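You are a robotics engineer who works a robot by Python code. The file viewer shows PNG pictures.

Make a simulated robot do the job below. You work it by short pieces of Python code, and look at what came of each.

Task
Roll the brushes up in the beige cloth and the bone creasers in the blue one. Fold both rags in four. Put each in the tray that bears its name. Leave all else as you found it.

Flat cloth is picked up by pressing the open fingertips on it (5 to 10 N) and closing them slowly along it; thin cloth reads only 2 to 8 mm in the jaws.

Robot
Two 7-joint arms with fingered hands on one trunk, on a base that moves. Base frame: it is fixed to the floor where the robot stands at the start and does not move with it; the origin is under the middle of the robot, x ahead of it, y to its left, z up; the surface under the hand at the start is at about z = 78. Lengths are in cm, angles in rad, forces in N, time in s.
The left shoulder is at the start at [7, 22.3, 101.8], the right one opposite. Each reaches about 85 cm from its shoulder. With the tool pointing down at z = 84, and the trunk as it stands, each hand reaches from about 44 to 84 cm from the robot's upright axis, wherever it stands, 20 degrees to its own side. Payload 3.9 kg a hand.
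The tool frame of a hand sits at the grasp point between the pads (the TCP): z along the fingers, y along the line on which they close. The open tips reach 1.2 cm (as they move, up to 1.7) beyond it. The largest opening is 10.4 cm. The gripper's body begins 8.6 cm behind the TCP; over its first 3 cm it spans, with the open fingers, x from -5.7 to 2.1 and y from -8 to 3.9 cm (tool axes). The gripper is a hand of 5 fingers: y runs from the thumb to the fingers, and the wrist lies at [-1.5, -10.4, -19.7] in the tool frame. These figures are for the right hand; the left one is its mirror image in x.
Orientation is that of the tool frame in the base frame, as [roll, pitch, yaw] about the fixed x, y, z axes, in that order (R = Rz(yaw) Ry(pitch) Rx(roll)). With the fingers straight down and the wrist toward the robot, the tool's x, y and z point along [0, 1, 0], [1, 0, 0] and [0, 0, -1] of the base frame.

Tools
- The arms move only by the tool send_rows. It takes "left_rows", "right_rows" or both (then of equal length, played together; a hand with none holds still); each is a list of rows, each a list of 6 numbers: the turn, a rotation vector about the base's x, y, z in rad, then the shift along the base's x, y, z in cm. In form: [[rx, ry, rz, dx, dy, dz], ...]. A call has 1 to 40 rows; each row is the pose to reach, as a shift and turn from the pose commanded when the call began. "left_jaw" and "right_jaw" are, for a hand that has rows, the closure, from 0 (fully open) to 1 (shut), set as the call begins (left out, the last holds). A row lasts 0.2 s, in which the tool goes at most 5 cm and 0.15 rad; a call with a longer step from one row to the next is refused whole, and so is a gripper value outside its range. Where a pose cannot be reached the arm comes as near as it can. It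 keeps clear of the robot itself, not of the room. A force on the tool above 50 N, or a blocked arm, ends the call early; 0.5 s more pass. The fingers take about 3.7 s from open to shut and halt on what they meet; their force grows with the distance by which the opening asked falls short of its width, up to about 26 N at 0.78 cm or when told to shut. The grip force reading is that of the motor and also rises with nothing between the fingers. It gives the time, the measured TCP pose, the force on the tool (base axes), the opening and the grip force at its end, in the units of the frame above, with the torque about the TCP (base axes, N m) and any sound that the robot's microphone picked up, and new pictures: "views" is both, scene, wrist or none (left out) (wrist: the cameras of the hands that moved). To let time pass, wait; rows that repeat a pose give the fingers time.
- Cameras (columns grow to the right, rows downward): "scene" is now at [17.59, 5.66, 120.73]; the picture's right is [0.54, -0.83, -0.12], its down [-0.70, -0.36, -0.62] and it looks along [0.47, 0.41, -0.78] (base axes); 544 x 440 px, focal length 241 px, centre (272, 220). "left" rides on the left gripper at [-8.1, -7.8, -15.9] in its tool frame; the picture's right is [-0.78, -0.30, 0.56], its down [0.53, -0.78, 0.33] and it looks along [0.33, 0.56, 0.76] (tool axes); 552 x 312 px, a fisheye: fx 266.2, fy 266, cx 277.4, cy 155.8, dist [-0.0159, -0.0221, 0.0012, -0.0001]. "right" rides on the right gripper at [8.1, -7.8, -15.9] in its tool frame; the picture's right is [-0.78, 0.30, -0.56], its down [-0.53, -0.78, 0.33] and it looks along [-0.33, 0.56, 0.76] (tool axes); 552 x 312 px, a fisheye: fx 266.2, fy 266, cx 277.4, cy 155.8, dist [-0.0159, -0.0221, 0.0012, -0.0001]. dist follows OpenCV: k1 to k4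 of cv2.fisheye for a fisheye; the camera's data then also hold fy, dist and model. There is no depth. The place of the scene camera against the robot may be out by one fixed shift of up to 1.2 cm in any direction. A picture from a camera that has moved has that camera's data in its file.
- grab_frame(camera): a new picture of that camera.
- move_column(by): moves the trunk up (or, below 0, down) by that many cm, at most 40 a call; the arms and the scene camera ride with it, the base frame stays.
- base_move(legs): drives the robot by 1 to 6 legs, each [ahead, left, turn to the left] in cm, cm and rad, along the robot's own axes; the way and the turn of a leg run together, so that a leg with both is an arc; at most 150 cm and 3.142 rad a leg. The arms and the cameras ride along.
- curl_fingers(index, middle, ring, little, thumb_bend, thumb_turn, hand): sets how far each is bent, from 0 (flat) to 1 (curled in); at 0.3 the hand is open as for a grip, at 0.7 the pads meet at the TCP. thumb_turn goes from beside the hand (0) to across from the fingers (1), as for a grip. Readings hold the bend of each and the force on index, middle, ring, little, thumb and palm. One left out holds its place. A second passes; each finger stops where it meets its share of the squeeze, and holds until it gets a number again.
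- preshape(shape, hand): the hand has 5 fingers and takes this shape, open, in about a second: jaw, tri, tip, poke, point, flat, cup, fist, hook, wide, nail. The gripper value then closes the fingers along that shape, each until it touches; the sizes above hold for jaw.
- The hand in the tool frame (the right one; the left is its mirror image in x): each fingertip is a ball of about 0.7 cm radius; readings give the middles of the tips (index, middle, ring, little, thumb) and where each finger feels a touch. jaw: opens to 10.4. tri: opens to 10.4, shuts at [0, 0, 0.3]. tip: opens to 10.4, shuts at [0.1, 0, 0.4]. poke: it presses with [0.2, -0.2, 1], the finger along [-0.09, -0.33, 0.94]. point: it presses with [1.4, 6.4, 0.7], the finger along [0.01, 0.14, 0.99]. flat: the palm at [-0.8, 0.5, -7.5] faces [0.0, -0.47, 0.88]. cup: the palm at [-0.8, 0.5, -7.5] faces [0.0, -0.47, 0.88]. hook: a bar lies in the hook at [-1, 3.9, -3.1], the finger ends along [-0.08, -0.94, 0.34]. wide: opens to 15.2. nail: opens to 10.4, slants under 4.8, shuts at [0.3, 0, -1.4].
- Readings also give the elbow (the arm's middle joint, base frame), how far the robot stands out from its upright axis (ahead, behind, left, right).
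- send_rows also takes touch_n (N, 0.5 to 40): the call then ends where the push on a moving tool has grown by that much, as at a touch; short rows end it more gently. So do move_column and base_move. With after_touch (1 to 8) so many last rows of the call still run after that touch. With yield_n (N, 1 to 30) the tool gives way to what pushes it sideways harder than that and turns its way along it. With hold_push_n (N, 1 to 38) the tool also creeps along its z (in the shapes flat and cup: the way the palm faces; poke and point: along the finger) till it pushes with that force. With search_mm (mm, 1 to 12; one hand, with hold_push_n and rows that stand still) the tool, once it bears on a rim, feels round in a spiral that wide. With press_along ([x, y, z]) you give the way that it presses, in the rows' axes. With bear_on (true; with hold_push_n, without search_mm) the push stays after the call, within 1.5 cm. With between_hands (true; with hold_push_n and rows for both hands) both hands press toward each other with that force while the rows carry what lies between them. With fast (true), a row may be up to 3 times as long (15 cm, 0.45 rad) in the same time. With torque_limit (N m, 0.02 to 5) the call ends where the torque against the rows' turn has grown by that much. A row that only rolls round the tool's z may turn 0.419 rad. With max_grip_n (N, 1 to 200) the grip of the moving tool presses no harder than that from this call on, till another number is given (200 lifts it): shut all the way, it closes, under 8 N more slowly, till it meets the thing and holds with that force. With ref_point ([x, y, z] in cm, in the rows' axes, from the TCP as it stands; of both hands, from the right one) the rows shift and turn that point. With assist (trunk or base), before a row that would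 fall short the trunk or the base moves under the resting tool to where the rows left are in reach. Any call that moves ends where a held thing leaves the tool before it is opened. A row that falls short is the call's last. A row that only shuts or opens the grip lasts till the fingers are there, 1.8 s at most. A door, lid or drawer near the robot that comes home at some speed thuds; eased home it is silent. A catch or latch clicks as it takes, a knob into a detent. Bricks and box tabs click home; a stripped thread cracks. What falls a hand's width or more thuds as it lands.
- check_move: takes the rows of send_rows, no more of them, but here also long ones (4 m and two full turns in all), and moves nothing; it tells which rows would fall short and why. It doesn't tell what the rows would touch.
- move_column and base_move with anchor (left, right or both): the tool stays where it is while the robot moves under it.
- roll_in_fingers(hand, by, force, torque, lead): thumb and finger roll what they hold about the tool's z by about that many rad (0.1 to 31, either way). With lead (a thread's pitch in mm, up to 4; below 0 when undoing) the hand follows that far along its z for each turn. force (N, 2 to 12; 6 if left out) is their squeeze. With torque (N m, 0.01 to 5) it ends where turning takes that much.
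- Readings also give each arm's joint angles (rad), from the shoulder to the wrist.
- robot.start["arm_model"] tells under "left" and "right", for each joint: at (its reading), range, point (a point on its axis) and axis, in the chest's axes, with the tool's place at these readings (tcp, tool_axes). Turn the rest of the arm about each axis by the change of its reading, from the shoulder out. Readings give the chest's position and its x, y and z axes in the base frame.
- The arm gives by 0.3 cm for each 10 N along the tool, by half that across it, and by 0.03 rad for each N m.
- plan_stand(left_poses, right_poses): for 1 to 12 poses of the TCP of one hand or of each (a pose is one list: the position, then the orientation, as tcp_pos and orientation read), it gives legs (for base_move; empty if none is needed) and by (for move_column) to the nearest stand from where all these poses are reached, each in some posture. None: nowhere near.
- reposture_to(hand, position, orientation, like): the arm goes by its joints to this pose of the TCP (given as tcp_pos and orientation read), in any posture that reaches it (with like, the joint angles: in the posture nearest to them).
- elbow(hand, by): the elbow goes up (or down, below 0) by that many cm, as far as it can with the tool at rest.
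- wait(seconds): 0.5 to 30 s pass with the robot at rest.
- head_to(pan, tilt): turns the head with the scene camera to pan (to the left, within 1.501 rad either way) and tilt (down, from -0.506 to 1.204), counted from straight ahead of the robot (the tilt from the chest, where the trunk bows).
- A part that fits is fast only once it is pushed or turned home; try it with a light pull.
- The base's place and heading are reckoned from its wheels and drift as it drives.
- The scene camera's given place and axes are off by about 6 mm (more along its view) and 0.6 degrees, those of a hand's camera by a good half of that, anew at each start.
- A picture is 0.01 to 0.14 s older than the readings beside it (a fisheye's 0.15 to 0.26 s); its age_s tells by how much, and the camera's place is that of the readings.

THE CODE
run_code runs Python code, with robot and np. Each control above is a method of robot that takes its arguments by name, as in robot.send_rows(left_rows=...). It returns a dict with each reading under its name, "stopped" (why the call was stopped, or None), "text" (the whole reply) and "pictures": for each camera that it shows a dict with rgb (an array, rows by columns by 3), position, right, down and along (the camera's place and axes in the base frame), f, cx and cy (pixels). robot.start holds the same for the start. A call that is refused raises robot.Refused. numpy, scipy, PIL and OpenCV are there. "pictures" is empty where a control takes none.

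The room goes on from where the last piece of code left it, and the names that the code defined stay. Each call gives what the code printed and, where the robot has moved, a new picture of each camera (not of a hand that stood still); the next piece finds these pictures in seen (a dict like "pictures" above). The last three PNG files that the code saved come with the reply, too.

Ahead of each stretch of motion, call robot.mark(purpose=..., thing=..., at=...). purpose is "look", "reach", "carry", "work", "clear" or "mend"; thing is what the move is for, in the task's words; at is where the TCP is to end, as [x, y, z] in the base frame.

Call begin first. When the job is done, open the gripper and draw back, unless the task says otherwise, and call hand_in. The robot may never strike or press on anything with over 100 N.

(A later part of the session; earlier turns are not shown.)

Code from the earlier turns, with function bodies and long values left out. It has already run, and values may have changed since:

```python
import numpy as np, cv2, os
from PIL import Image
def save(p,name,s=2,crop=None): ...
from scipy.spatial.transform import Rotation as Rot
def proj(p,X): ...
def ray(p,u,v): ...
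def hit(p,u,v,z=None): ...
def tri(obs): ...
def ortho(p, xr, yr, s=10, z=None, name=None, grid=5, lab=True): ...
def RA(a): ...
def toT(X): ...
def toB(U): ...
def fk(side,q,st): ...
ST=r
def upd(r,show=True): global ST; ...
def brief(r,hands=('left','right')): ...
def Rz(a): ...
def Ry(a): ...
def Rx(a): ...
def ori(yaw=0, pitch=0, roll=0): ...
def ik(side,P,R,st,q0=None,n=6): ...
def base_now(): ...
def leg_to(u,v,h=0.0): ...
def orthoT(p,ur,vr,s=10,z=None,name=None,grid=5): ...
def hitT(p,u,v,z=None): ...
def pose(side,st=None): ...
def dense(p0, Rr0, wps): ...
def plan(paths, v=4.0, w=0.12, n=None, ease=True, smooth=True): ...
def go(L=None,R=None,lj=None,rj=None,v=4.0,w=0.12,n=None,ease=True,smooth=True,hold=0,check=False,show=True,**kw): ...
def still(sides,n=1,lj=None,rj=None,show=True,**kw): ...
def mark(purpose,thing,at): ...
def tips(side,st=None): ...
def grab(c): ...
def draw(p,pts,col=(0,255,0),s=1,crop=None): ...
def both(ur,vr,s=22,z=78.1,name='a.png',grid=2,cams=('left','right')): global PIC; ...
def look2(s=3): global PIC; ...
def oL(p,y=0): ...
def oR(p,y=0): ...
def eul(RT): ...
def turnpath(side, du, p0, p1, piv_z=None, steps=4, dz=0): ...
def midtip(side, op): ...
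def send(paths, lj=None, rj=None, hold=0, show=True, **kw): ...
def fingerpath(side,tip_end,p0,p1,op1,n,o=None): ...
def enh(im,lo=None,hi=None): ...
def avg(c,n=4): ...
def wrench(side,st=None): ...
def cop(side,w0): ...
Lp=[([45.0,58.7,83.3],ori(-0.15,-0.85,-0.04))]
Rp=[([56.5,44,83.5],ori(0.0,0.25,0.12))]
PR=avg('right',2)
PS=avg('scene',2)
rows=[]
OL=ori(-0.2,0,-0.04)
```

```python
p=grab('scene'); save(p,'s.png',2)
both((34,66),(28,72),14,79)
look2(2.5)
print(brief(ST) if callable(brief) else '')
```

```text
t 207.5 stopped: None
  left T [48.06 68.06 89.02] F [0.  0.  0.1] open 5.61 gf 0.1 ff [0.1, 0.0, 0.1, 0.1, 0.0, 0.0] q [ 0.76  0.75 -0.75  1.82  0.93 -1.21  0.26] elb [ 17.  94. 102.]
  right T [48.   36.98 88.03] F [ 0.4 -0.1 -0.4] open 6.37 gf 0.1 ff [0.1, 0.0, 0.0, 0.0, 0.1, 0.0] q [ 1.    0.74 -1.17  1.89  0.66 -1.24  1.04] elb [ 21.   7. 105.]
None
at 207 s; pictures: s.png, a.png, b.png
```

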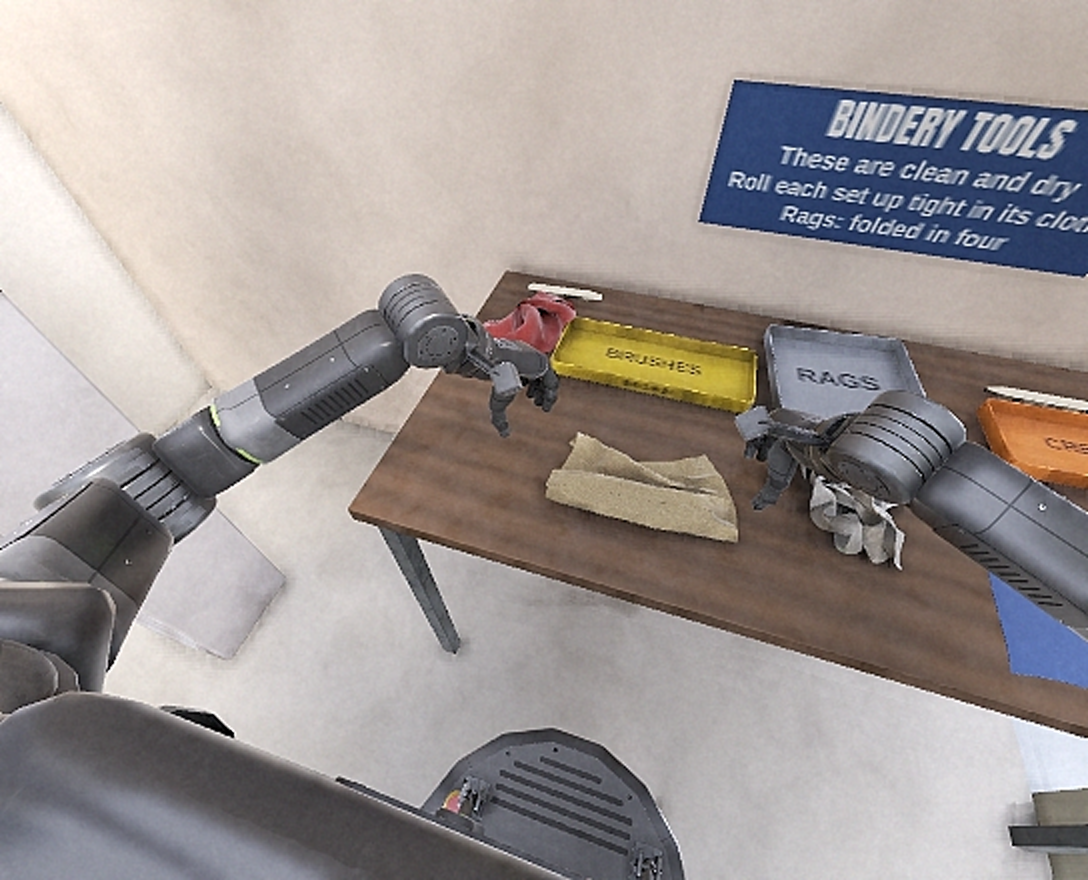

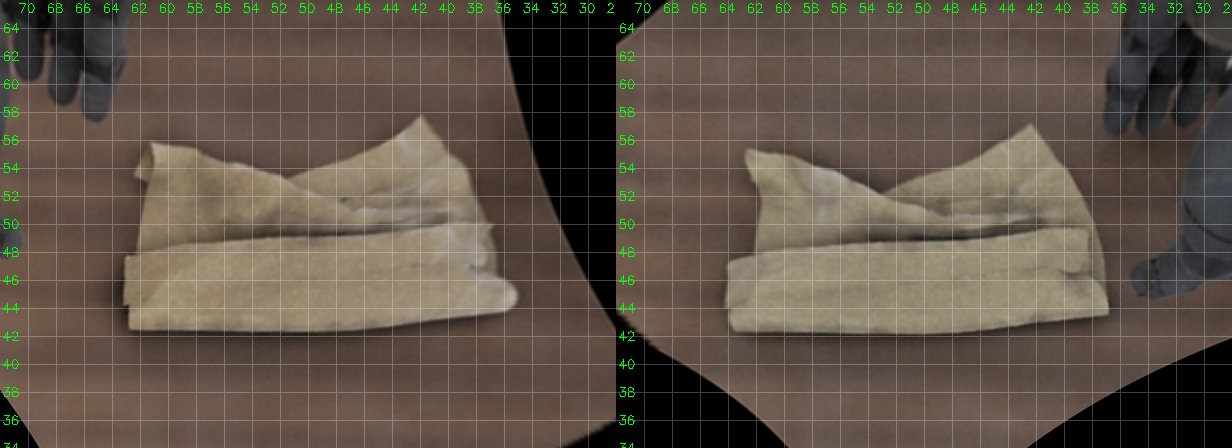

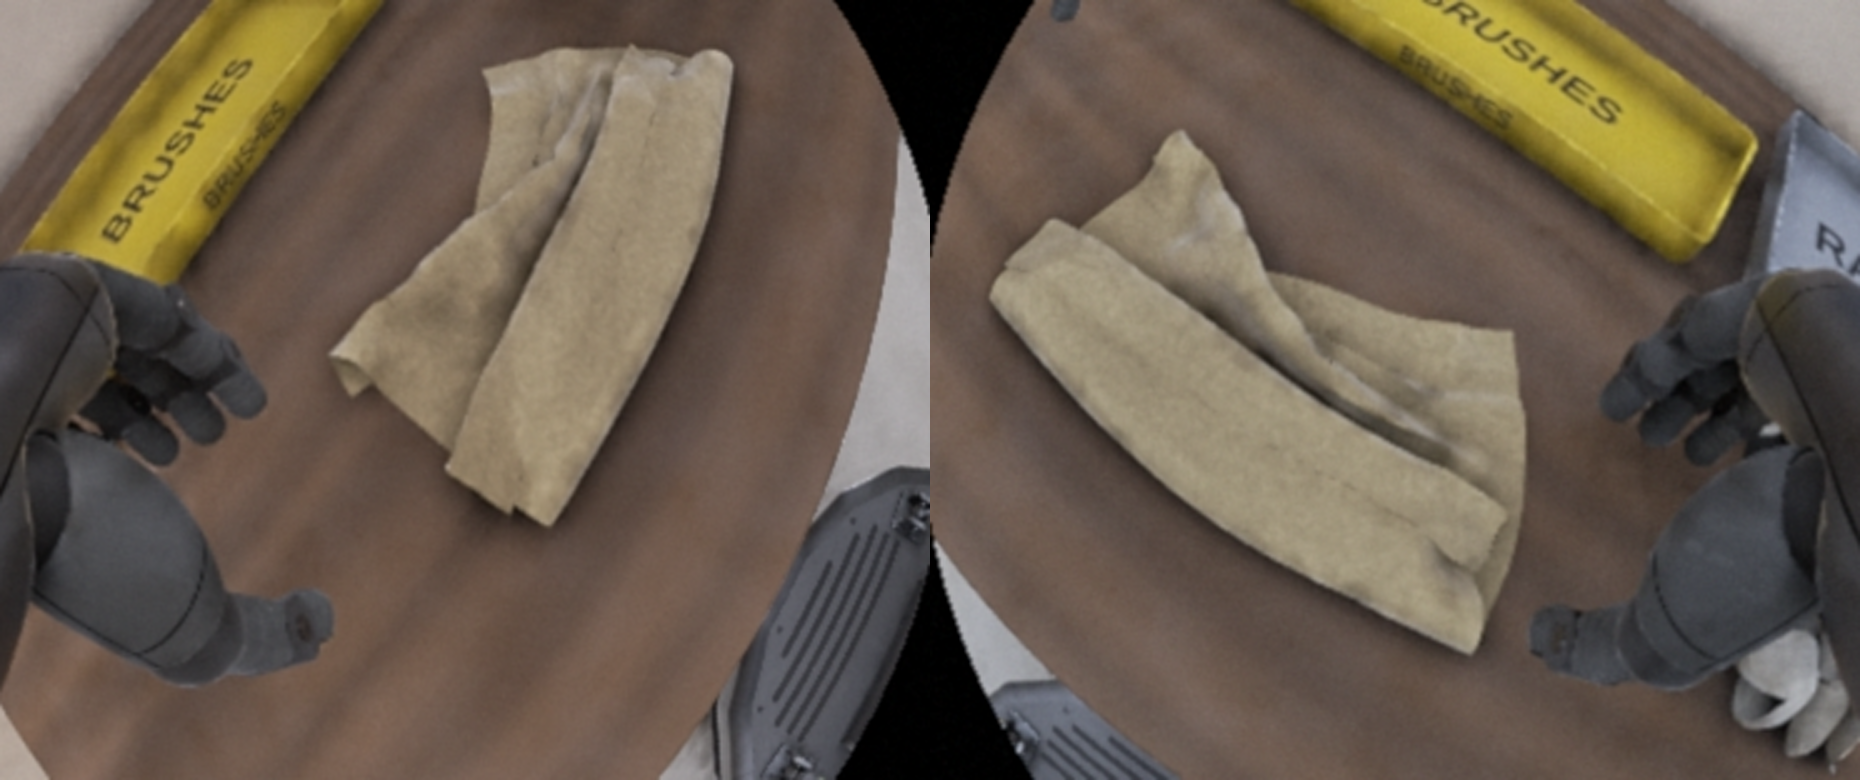

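```python
PL=avg('left',6);PR=avg('right',6);PS=avg('scene',6)
save(PL,'l.png',5,(280,0,490,230)); save(PR,'r.png',5,(10,30,260,280)); save(PS,'s.png',8,(260,200,385,285))
for p in (PL,PR,PS): print(toT(p['position']))
```

```text
[ 37.76269731  65.32509465 105.34      ]
[ 39.54951945  42.80849929 104.72      ]
[  6.9464941  52.8988877 138.29     ]
at 207 s; pictures: l.png, r.png, s.png
```

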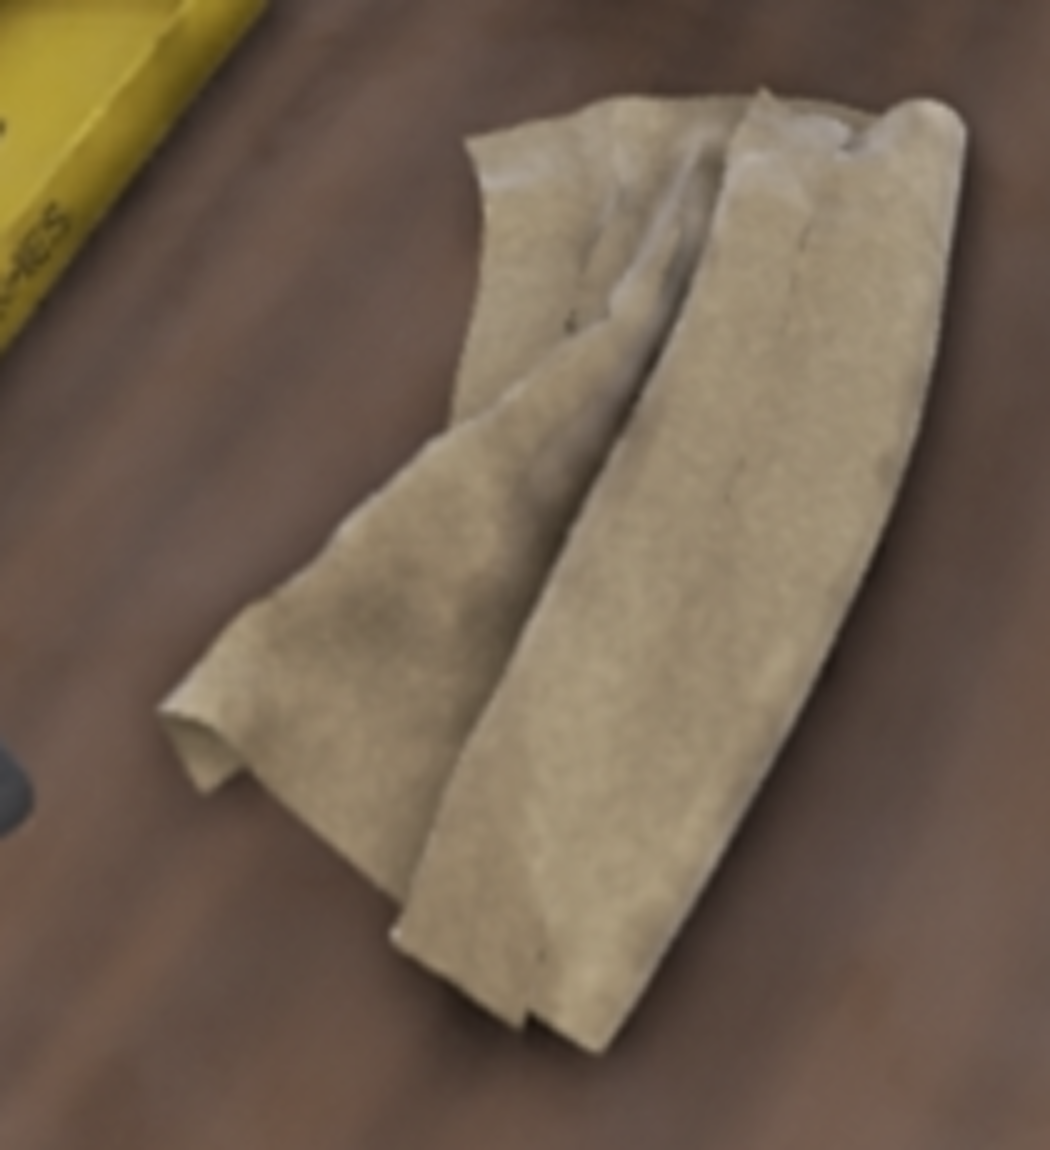

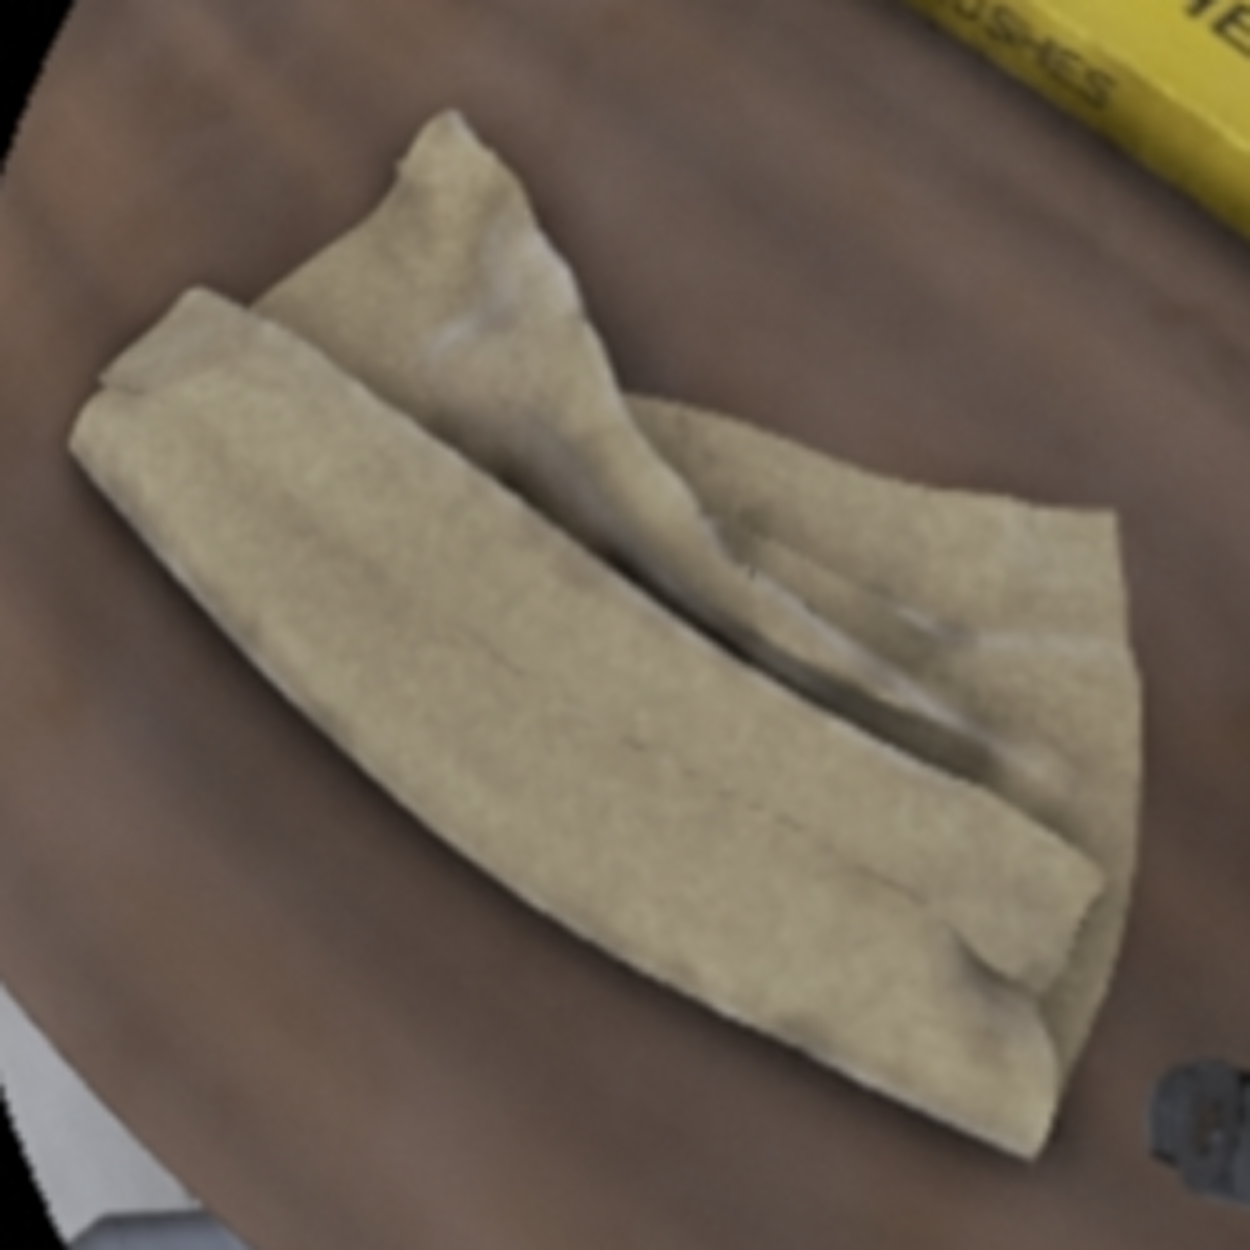

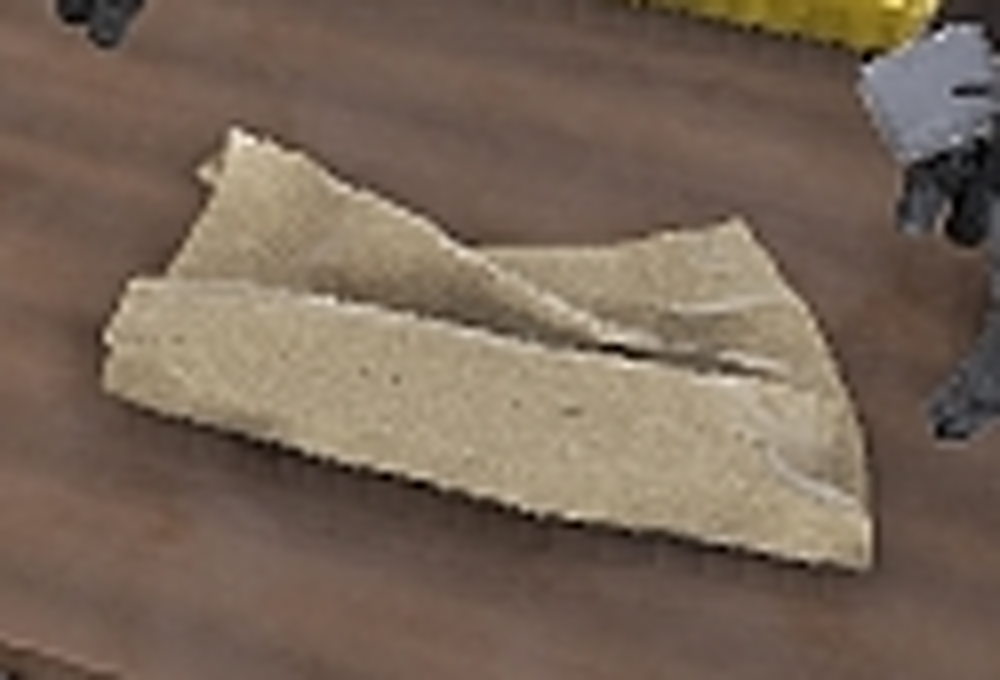

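```python
def shifted(p,d):
    q=dict(p); q['position']=p['position']-toB(np.array(d,float)); return q
QL=shifted(PL,[0.35,-0.5,0]);QR=shifted(PR,[-0.35,0.5,0])
F={'fold L':((160,712),(452,110)),'under corner':((205,793),(398,168)),'far R':((467,138),(1116,512)),'lip L':((392,936),(197,287)),'lip R':((764,88),(1105,885)),'rear L':((600,1053),(70,440)),'pleat L':((525,1030),(100,382)),'spot':((572,325),(753,570)),'ridge':((255,605),(520,185))}
for k,(a,b) in F.items():
    X,e=tri([(QL,a[0]/5+280-.4,a[1]/5-.4),(QR,b[0]/5+10-.4,b[1]/5+30-.4)]); print(k,toT(X).round(2),np.round(e,2))
ims=[]
for z in (78.3,79.3,80.3,81.3):
    a=orthoT(QL,(40,60),(34,66),20,z=z,grid=0).mean(2); b=orthoT(QR,(40,60),(34,66),20,z=z,grid=0).mean(2)
    ims.append(np.stack([a,b,b],-1).astype(np.uint8))
Image.fromarray(np.vstack([np.hstack(ims[:2]),np.hstack(ims[2:])])).save('a.png')
```

```text
fold L [55.37 61.84 79.28] [0.12 0.12]
under corner [54.1  62.78 77.55] [0.11 0.11]
far R [57.87 41.84 78.44] [0.07 0.07]
lip L [47.56 63.48 78.83] [0.16 0.16]
lip R [49.46 37.81 79.49] [0.08 0.08]
rear L [42.54 63.26 78.7 ] [0.33 0.33]
pleat L [44.07 63.68 78.82] [0.27 0.27]
spot [51.4  47.67 78.59] [0.17 0.17]
ridge [54.79 58.44 79.34] [0.15 0.15]
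at 207 s; pictures: a.png
```

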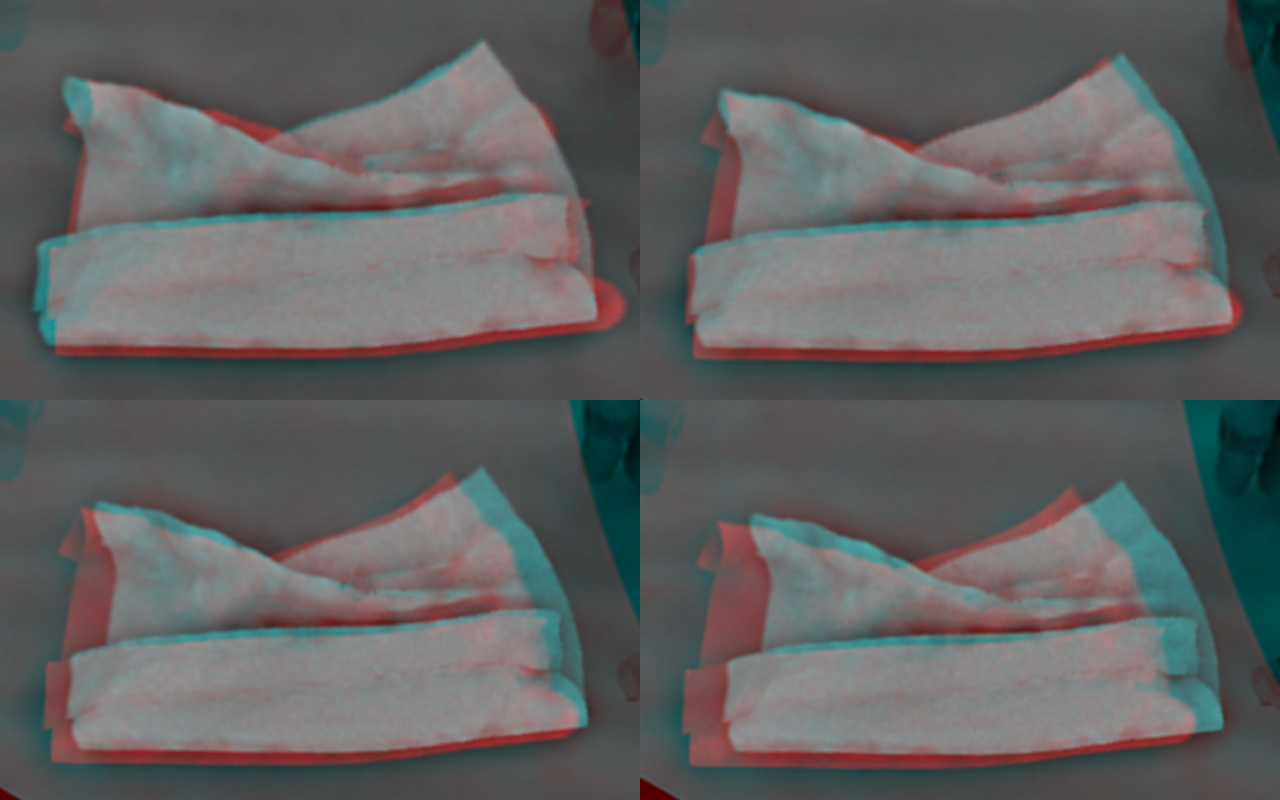

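```python
am=robot.start['arm_model']
for s in ('left','right'):
    print(s,[ (np.round(j['range'],2).tolist()) for j in am[s]['joints']] if 'joints' in am[s] else am[s].keys())
def chk(side,wps):
    p0,Rr0=pose(side); rows=[]
    last=None
    for p,R in wps:
        rows.append(np.r_[toB(Rot.from_matrix(R@Rr0.T).as_rotvec()),toB(np.array(p)-p0)].tolist())
    c=robot.check_move(**{side+'_rows':rows}); print(c['text'][:900]); return c
for side,sg in (('right',1),('left',-1)):
    print(side,'neg'); chk(side,[((48,50,83),ori(-sg*y)) for y in np.arange(0,1.9,0.2)])
    print(side,'pos'); chk(side,[((48,50,83),ori(sg*y)) for y in np.arange(0,2.9,0.2)])
```

```text
left dict_keys(['at', 'range', 'point', 'axis', 'slides', 'tcp', 'tool_axes'])
right dict_keys(['at', 'range', 'point', 'axis', 'slides', 'tcp', 'tool_axes'])
right neg
every row is in reach
right fingertips at the last pose, as now bent (base frame): [[36.0, 55.8, 82.6], [34.3, 55.8, 82.6], [32.7, 55.7, 83.0], [31.1, 55.5, 84.3], [35.4, 63.5, 82.7]]
right pos
right hand would fall short: row 15 (row 15: the arm is stretched; short by 0.2 cm and 0.122 rad; the last pose is in reach with the trunk moved by -15.0 cm; with assist the robot looks for a place from which the rows are in reach)
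right fingertips at the last pose, as now bent (base frame): [[31.5, 59.4, 82.6], [31.7, 61.1, 82.6], [31.8, 62.7, 83.0], [31.8, 64.3, 84.3], [39.2, 59.1, 82.7]]
left neg
left hand would fall short: row 8, 9, 10 (row 8: the arm would meet the other arm; short by 0.0 cm and 0.175 rad; the last pose is in reach with the trunk moved by -10.0 cm; with assist the robot looks for a place from which the rows are in reach)
left fingertips at the last pose, as now bent (base frame): [[34.4, 62.9, 82.6], [32.9, 62.3, 82.6], [31.3, 61.5, 83.0], [30.0, 61.1, 84.3], [37.0, 56.3, 82.7]]
left pos
left hand would fall short: row 15 (row 15: the arm is stretched; short by 0.1 cm and 0.175 rad; the last pose is in reach with the trunk moved by -15.0 cm; with assist the robot looks for a place from which the rows are in reach)
left fingertips at the last pose, as now bent (base frame): [[32.2, 58.1, 82.6], [33.0, 56.6, 82.6], [33.9, 55.2, 83.0], [34.5, 53.9, 84.3], [38.5, 61.4, 82.7]]
at 207 s; pictures: scene
```

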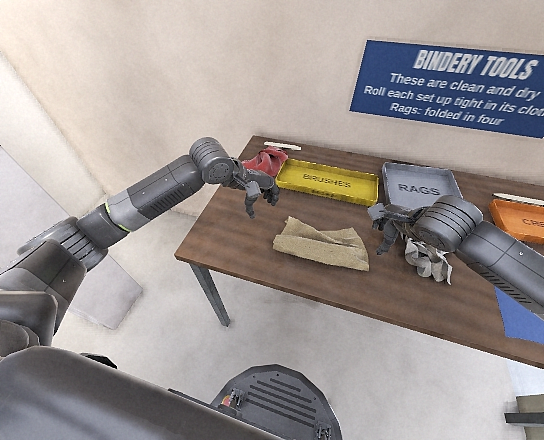

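```python
def chk2(side,wps,pre=None):
    # rotation vectors beyond pi are kept continuous by giving yaw explicitly
    p0,Rr0=pose(side); rows=[np.r_[toB(Rot.from_matrix(R@Rr0.T).as_rotvec()),toB(np.array(p)-p0)].tolist() for p,R in wps]
    c=robot.check_move(**{side+'_rows':rows}); print(c['text'][:600]); return c
def yawpath(c0,y0,y1,c1,rad,n,z):
    out=[]
    for k in range(1,n+1):
        f=k/n; th=np.pi*f
        c=np.array([c0[0]+(c1[0]-c0[0])*f-rad*np.sin(th), c0[1]+(c1[1]-c0[1])*(1-np.cos(th))/2, z])
        out.append((c,ori(y0+(y1-y0)*f)))
    return out
for c1 in ((43,46),(41,46),(41,43)):
    chk2('right',[((45.2,51,84),ori(0.06)),((45.2,51,79.6),ori(0.06))]+yawpath((45.2,51),0.06,np.pi,c1,2.5,16,79.6))
print(ST['chest position'],ST['chest axes'], toT(fk('right',np.array(ST['right_joint angles']),ST)[2]).round(1))
print([k for k in ST.keys()])
```

```text
every row is in reach
right fingertips at the last pose, as now bent (base frame): [[27.8, 53.1, 79.2], [27.4, 54.7, 79.2], [27.0, 56.3, 79.6], [26.4, 57.8, 80.9], [35.2, 55.4, 79.3]]
every row is in reach
right fingertips at the last pose, as now bent (base frame): [[25.9, 52.6, 79.2], [25.5, 54.3, 79.2], [25.0, 55.8, 79.6], [24.5, 57.3, 80.9], [33.2, 55.0, 79.3]]
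every row is in reach
right fingertips at the last pose, as now bent (base frame): [[26.6, 49.7, 79.2], [26.2, 51.4, 79.2], [25.7, 52.9, 79.6], [25.2, 54.4, 80.9], [33.9, 52.0, 79.3]]
[-15.44, 47.95, 119.08] [[0.973, 0.2287, -0.0298], [-0.2288, 0.9735, 0.0], [0.029, 0.0068, 0.9996]] [[ -0.3  34.6 119. ]
 [ -0.3  27.7 119. ]
 [  5.7  21.1 114.8]
 [ 21.3   7.1 105.1]
 [ 27.7  14.6 105.4]
 [ 37.9  32.3 107.6]
 [ 41.1  33.1 103.2]]
['stopped', 'text', 'time_s', 'left_tcp_pos', 'left_orientation', 'left_force', 'left_wrist_torque', 'left_opening', 'left_grip_force', 'left_shape', 'left_bend', 'left_finger forces', 'left_fingertips', 'left_joint angles', 'left_elbow', 'right_tcp_pos', 'right_orientation', 'right_force', 'right_wrist_torque', 'right_opening', 'right_grip_force', 'right_shape', 'right_bend', 'right_finger forces', 'right_fingertips', 'right_joint angles', 'right_elbow', "left joints allow a turn about the tool's z of", 'trunk travel left (down, up)', 'robot x, y, heading', 'stands out', 'chest position', 'chest axes', 'head pan, tilt', 'pictures']
at 207 s; pictures: scene
```

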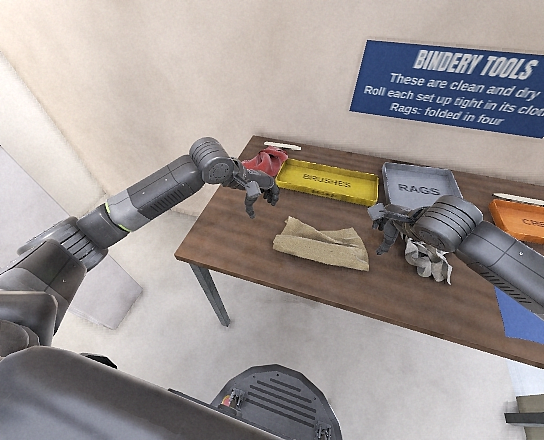

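```python
mark('reach','brushes in the beige cloth',(45.4,50.7,79.6))
go(R=[((46.2,47,86),ori(0.07,0,0.03)),((45.4,50.7,82),ori(0.06))],v=[4,2.5])
both((36,62),(32,68),18,79.3)
print(tips('right').round(2))
```

```text
t 209.7 stopped: None
  right T [45.31 50.73 82.08] F [ 0.7 -0.4 -0.3] open 6.37 gf 0.2 ff [0.0, 0.0, 0.0, 0.1, 0.0, 0.0] q [ 0.97  0.32 -1.36  1.72  0.36 -1.44  1.27] elb [ 26.  20. 101.]
[[49.12 51.62 81.75]
 [49.22 49.85 81.71]
 [49.39 48.26 82.19]
 [49.58 46.66 83.34]
 [41.46 50.5  81.77]]
at 210 s; pictures: scene, right, a.png
```

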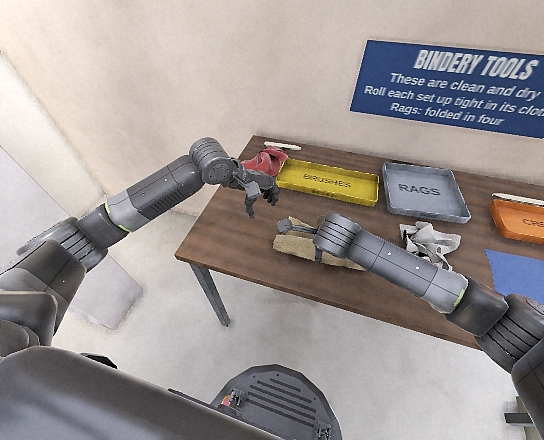

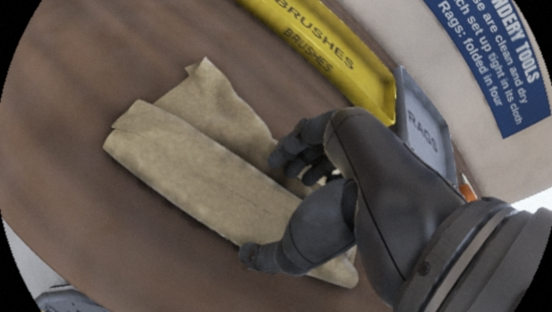

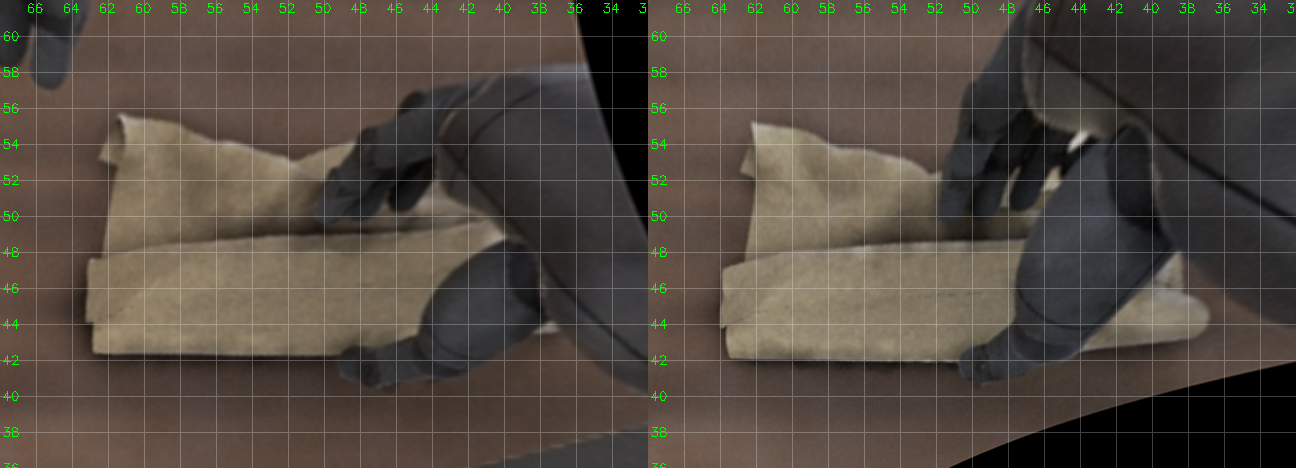

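```python
go(R=[((44.95,50.7,79.45),ori(0.06))],v=0.7,touch_n=3)
print(tips('right').round(2))
look2(2.5)
```

```text
t 211.4 stopped: None
  right T [44.99 50.69 79.45] F [ 0.7 -0.3 -0.2] open 6.4 gf 0.1 ff [0.0, 0.1, 0.0, 0.0, 0.0, 0.1] q [ 0.93  0.31 -1.38  1.68  0.32 -1.4   1.28] elb [ 25.  20. 100.]
[[48.81 51.52 79.05]
 [48.9  49.8  79.06]
 [49.07 48.21 79.54]
 [49.26 46.6  80.68]
 [41.14 50.47 79.15]]
at 212 s; pictures: scene, right, b.png
```

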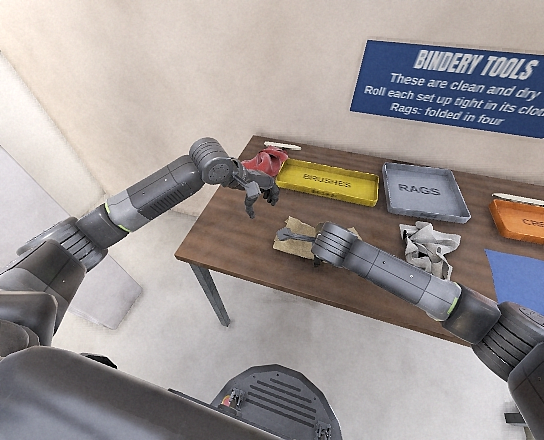

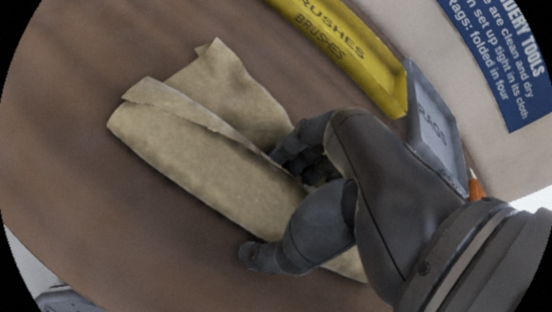

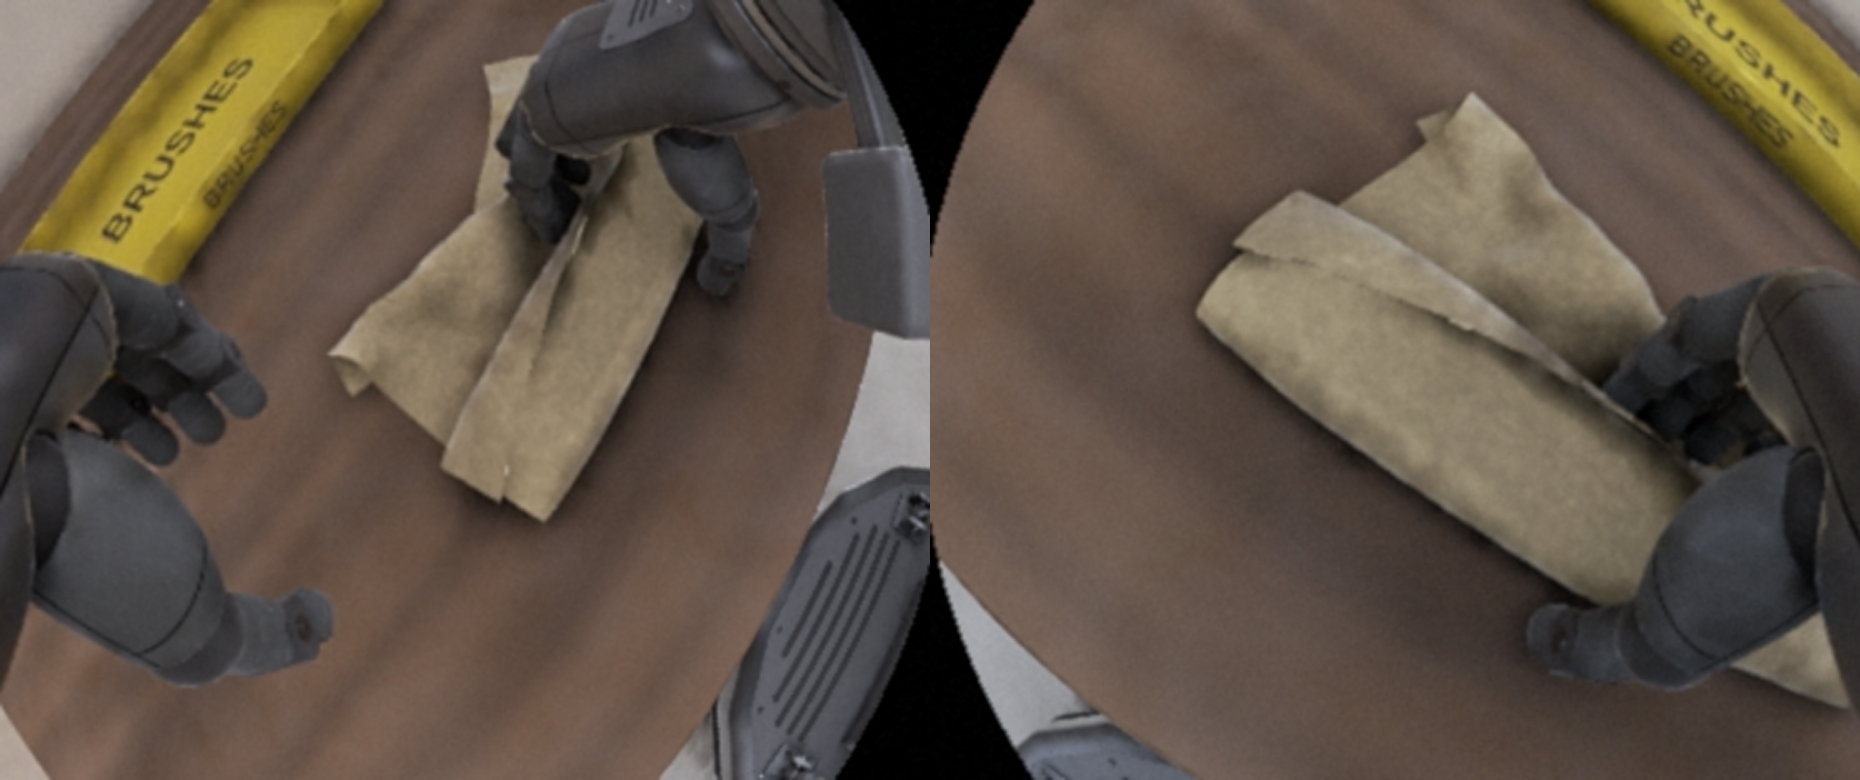

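```python
mark('work','brushes in the beige cloth',(43,46,79.45))
still(['right'],4,rj=0.66,max_grip_n=3)
print(tips('right').round(2))
look2(2.5)
```

```text
t 213.3 stopped: None
  right T [45.   50.7  79.49] F [ 1.  -0.3  0.5] open 4.16 gf 3.1 ff [0.1, 0.0, 0.0, 0.0, 0.2, 0.0] q [ 0.93  0.31 -1.38  1.68  0.32 -1.4   1.28] elb [ 25.  20. 100.]
[[47.6  51.42 79.04]
 [47.7  49.69 79.09]
 [47.46 48.02 79.37]
 [47.55 46.55 80.72]
 [41.64 50.48 79.19]]
at 213 s; pictures: scene, right, b.png
```

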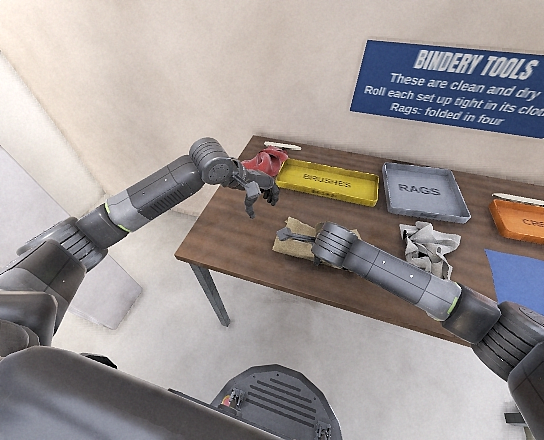

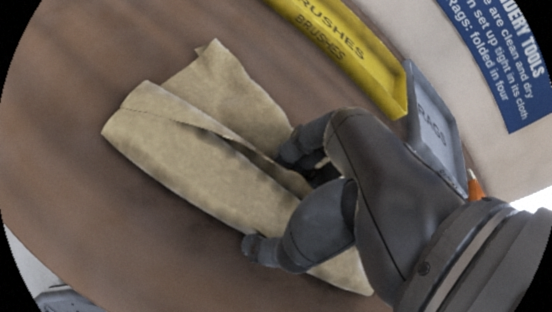

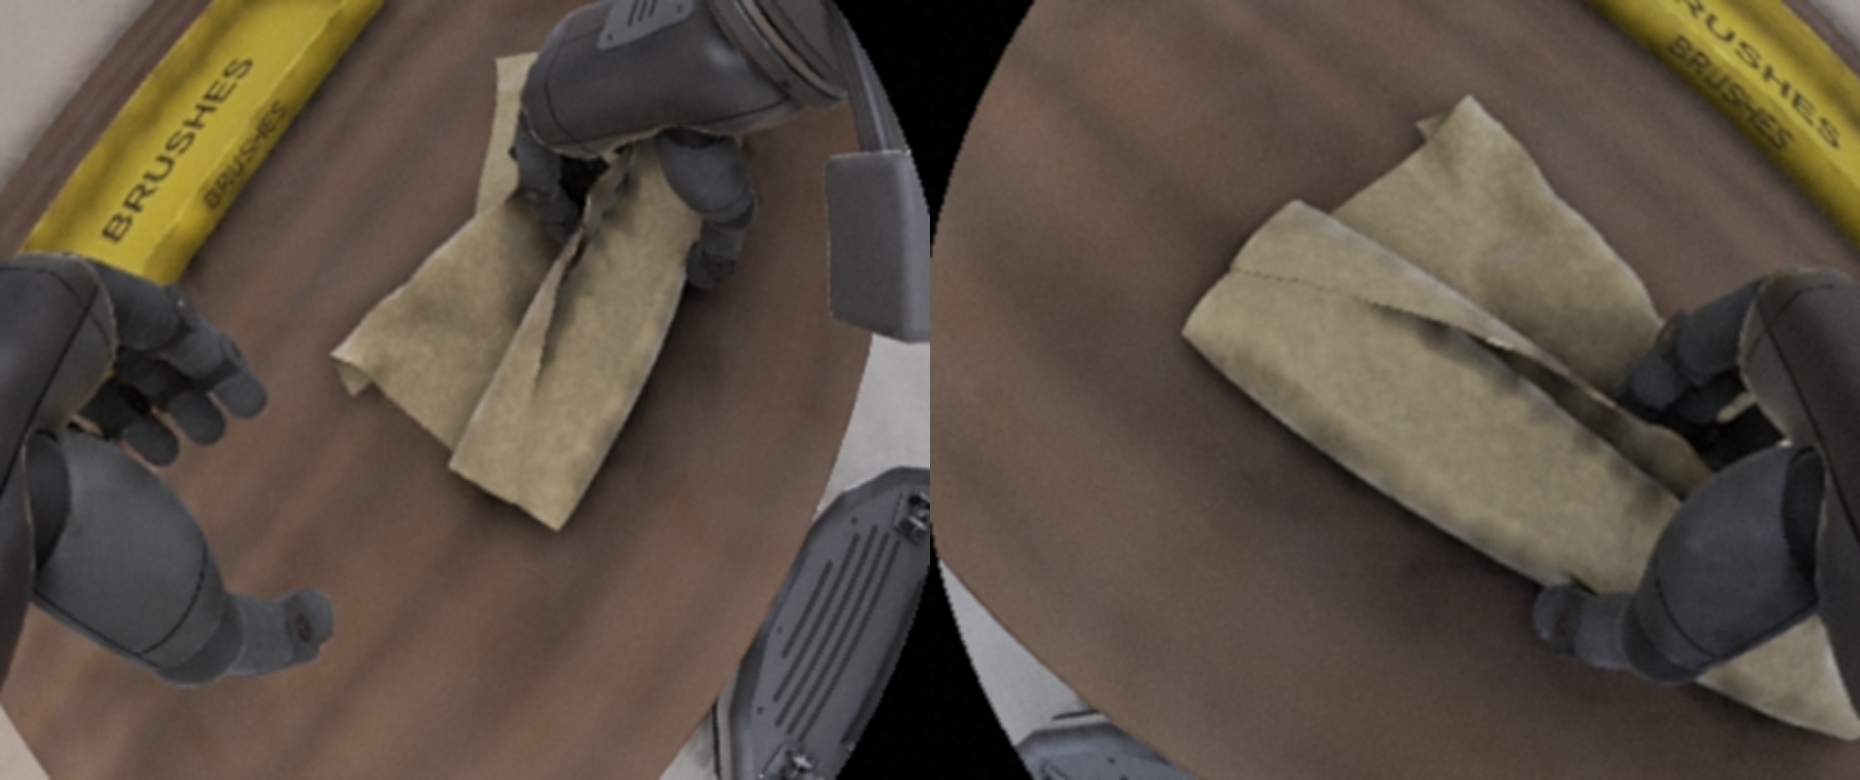

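```python
z=79.42
path=[((42.5,50.7,z),ori(0.12)),((41,50.2,z),ori(0.45)),((40.6,49,z),ori(0.9)),((41,47.8,z),ori(1.35)),((41.5,47.2,z),ori(1.6))]
go(R=path,v=1.2,w=0.1)
print(tips('right').round(2))
look2(2.5)
```

```text
t 218.4 stopped: None
  right T [41.46 47.2  79.42] F [ 0.3 -0.2  1.5] open 4.16 gf 3.1 ff [0.1, 0.0, 0.0, 0.0, 0.3, 0.0] q [ 1.2   0.54 -1.61  1.52  1.7  -0.81 -0.81] elb [ 26.  13. 108.]
[[40.83 49.82 78.96]
 [42.56 49.86 79.01]
 [44.16 49.45 79.34]
 [45.7  49.61 80.62]
 [41.43 43.92 79.16]]
at 218 s; pictures: scene, right, b.png
```

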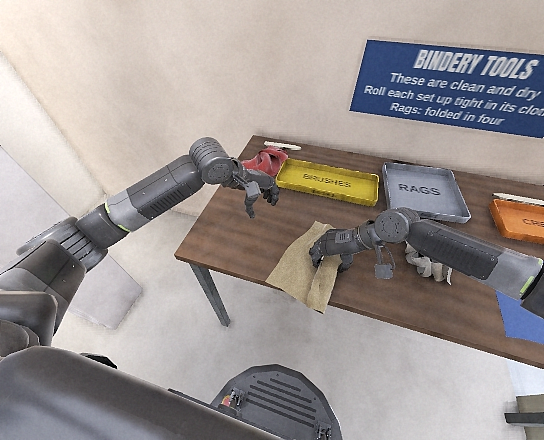

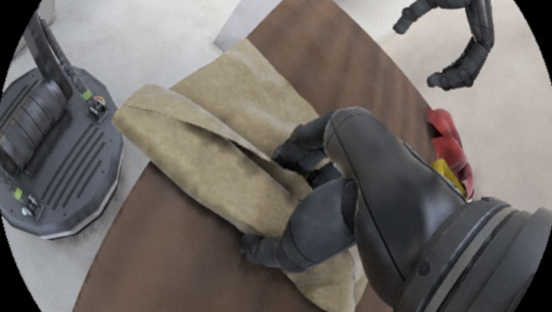

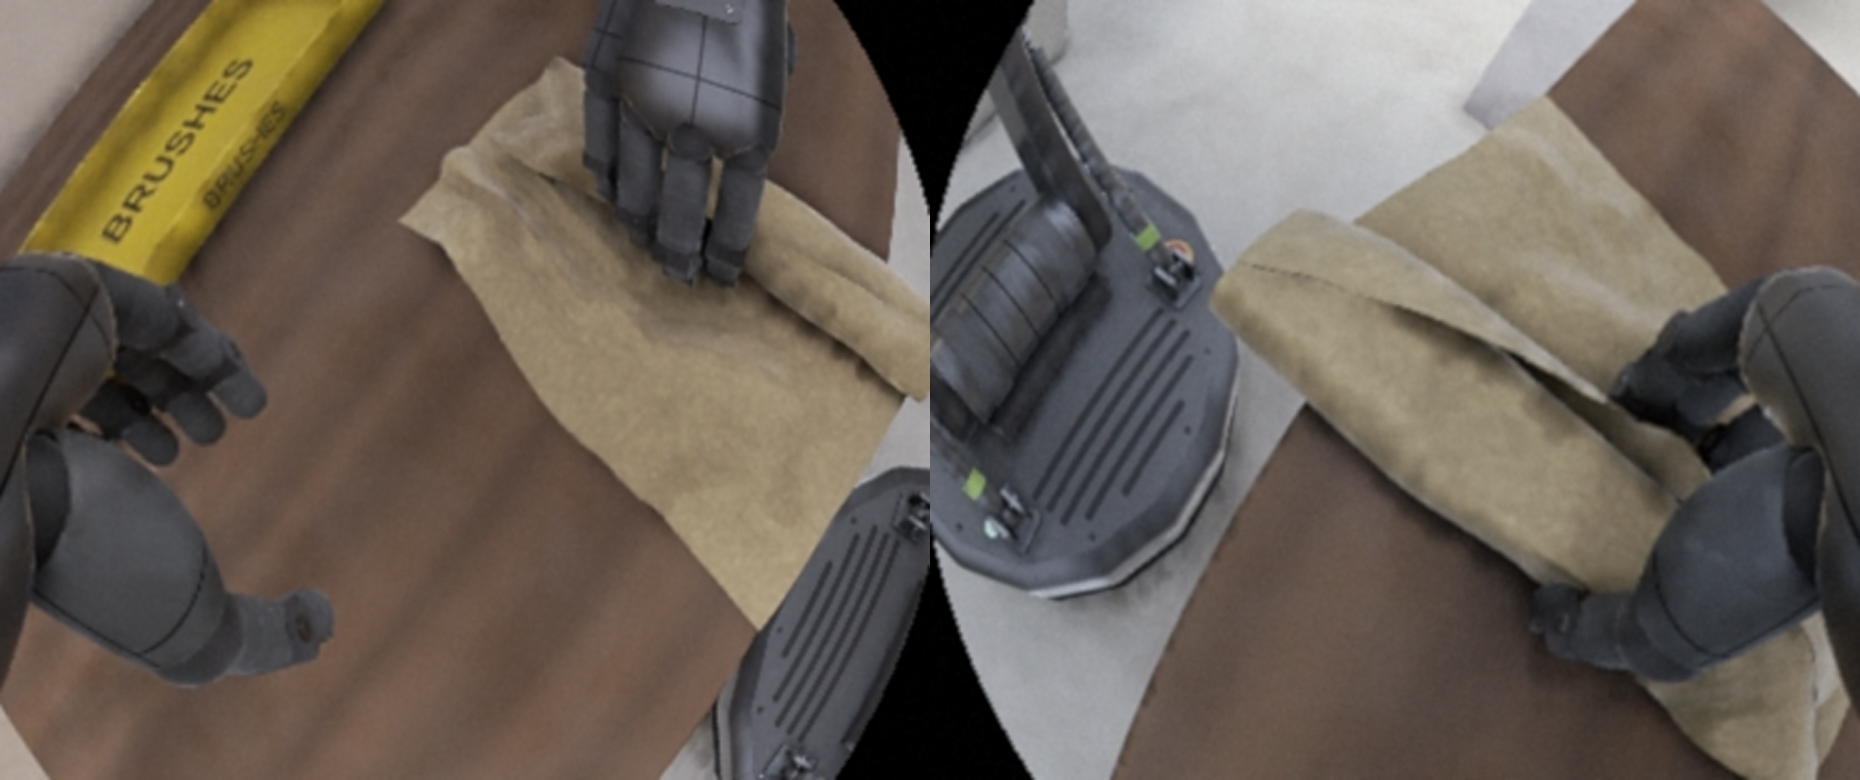

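```python
both((24,60),(38,68),20,78.2)
```

```text
at 218 s; pictures: a.png
```

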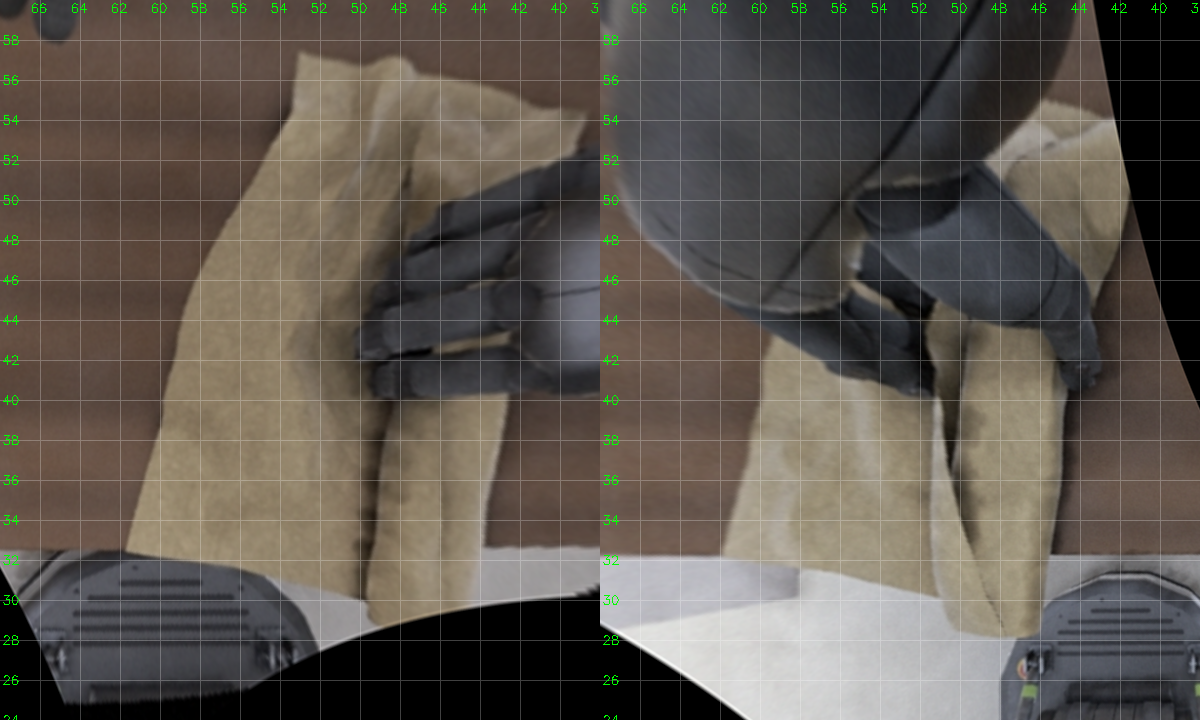

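```python
path=[((40.8,46.3,z),ori(2.0)),((39.6,45.6,z),ori(2.5)),((38.8,45.5,z),ori(2.95)),((39.2,45.5,z),ori(3.24)),((41.3,45.5,z),ori(3.2))]
c=go(R=path,v=1.2,w=0.1,check=True)
if 'every row' in c['text']:
    go(R=path,v=1.2,w=0.1)
    print(tips('right').round(2))
    look2(2.5); both((24,52),(28,64),18,78.2)
```

```text
22 rows: every row is in reach
right fingertips at the last pose, as now bent (base frame): [[27.5, 52.3, 78.9], [27.1, 54.0, 78.9], [27.0, 55.7, 79.2], [26.6, 57.2, 80.5], [33.1, 54.5, 79.0]]
t 223.2 stopped: None
  right T [41.24 45.56 79.34] F [-0.1 -0.1  0.1] open 4.16 gf 3.5 ff [0.0, 0.0, 0.1, 0.1, 0.3, 0.0] q [ 1.28  0.08 -1.68  0.87  1.85 -1.74 -2.39] elb [ 31.  27. 108.]
[[38.64 44.85 78.9 ]
 [38.61 46.46 78.99]
 [38.92 48.19 79.28]
 [38.73 49.72 80.58]
 [44.53 45.62 79.06]]
at 223 s; pictures: scene, right, b.png, a.png
```

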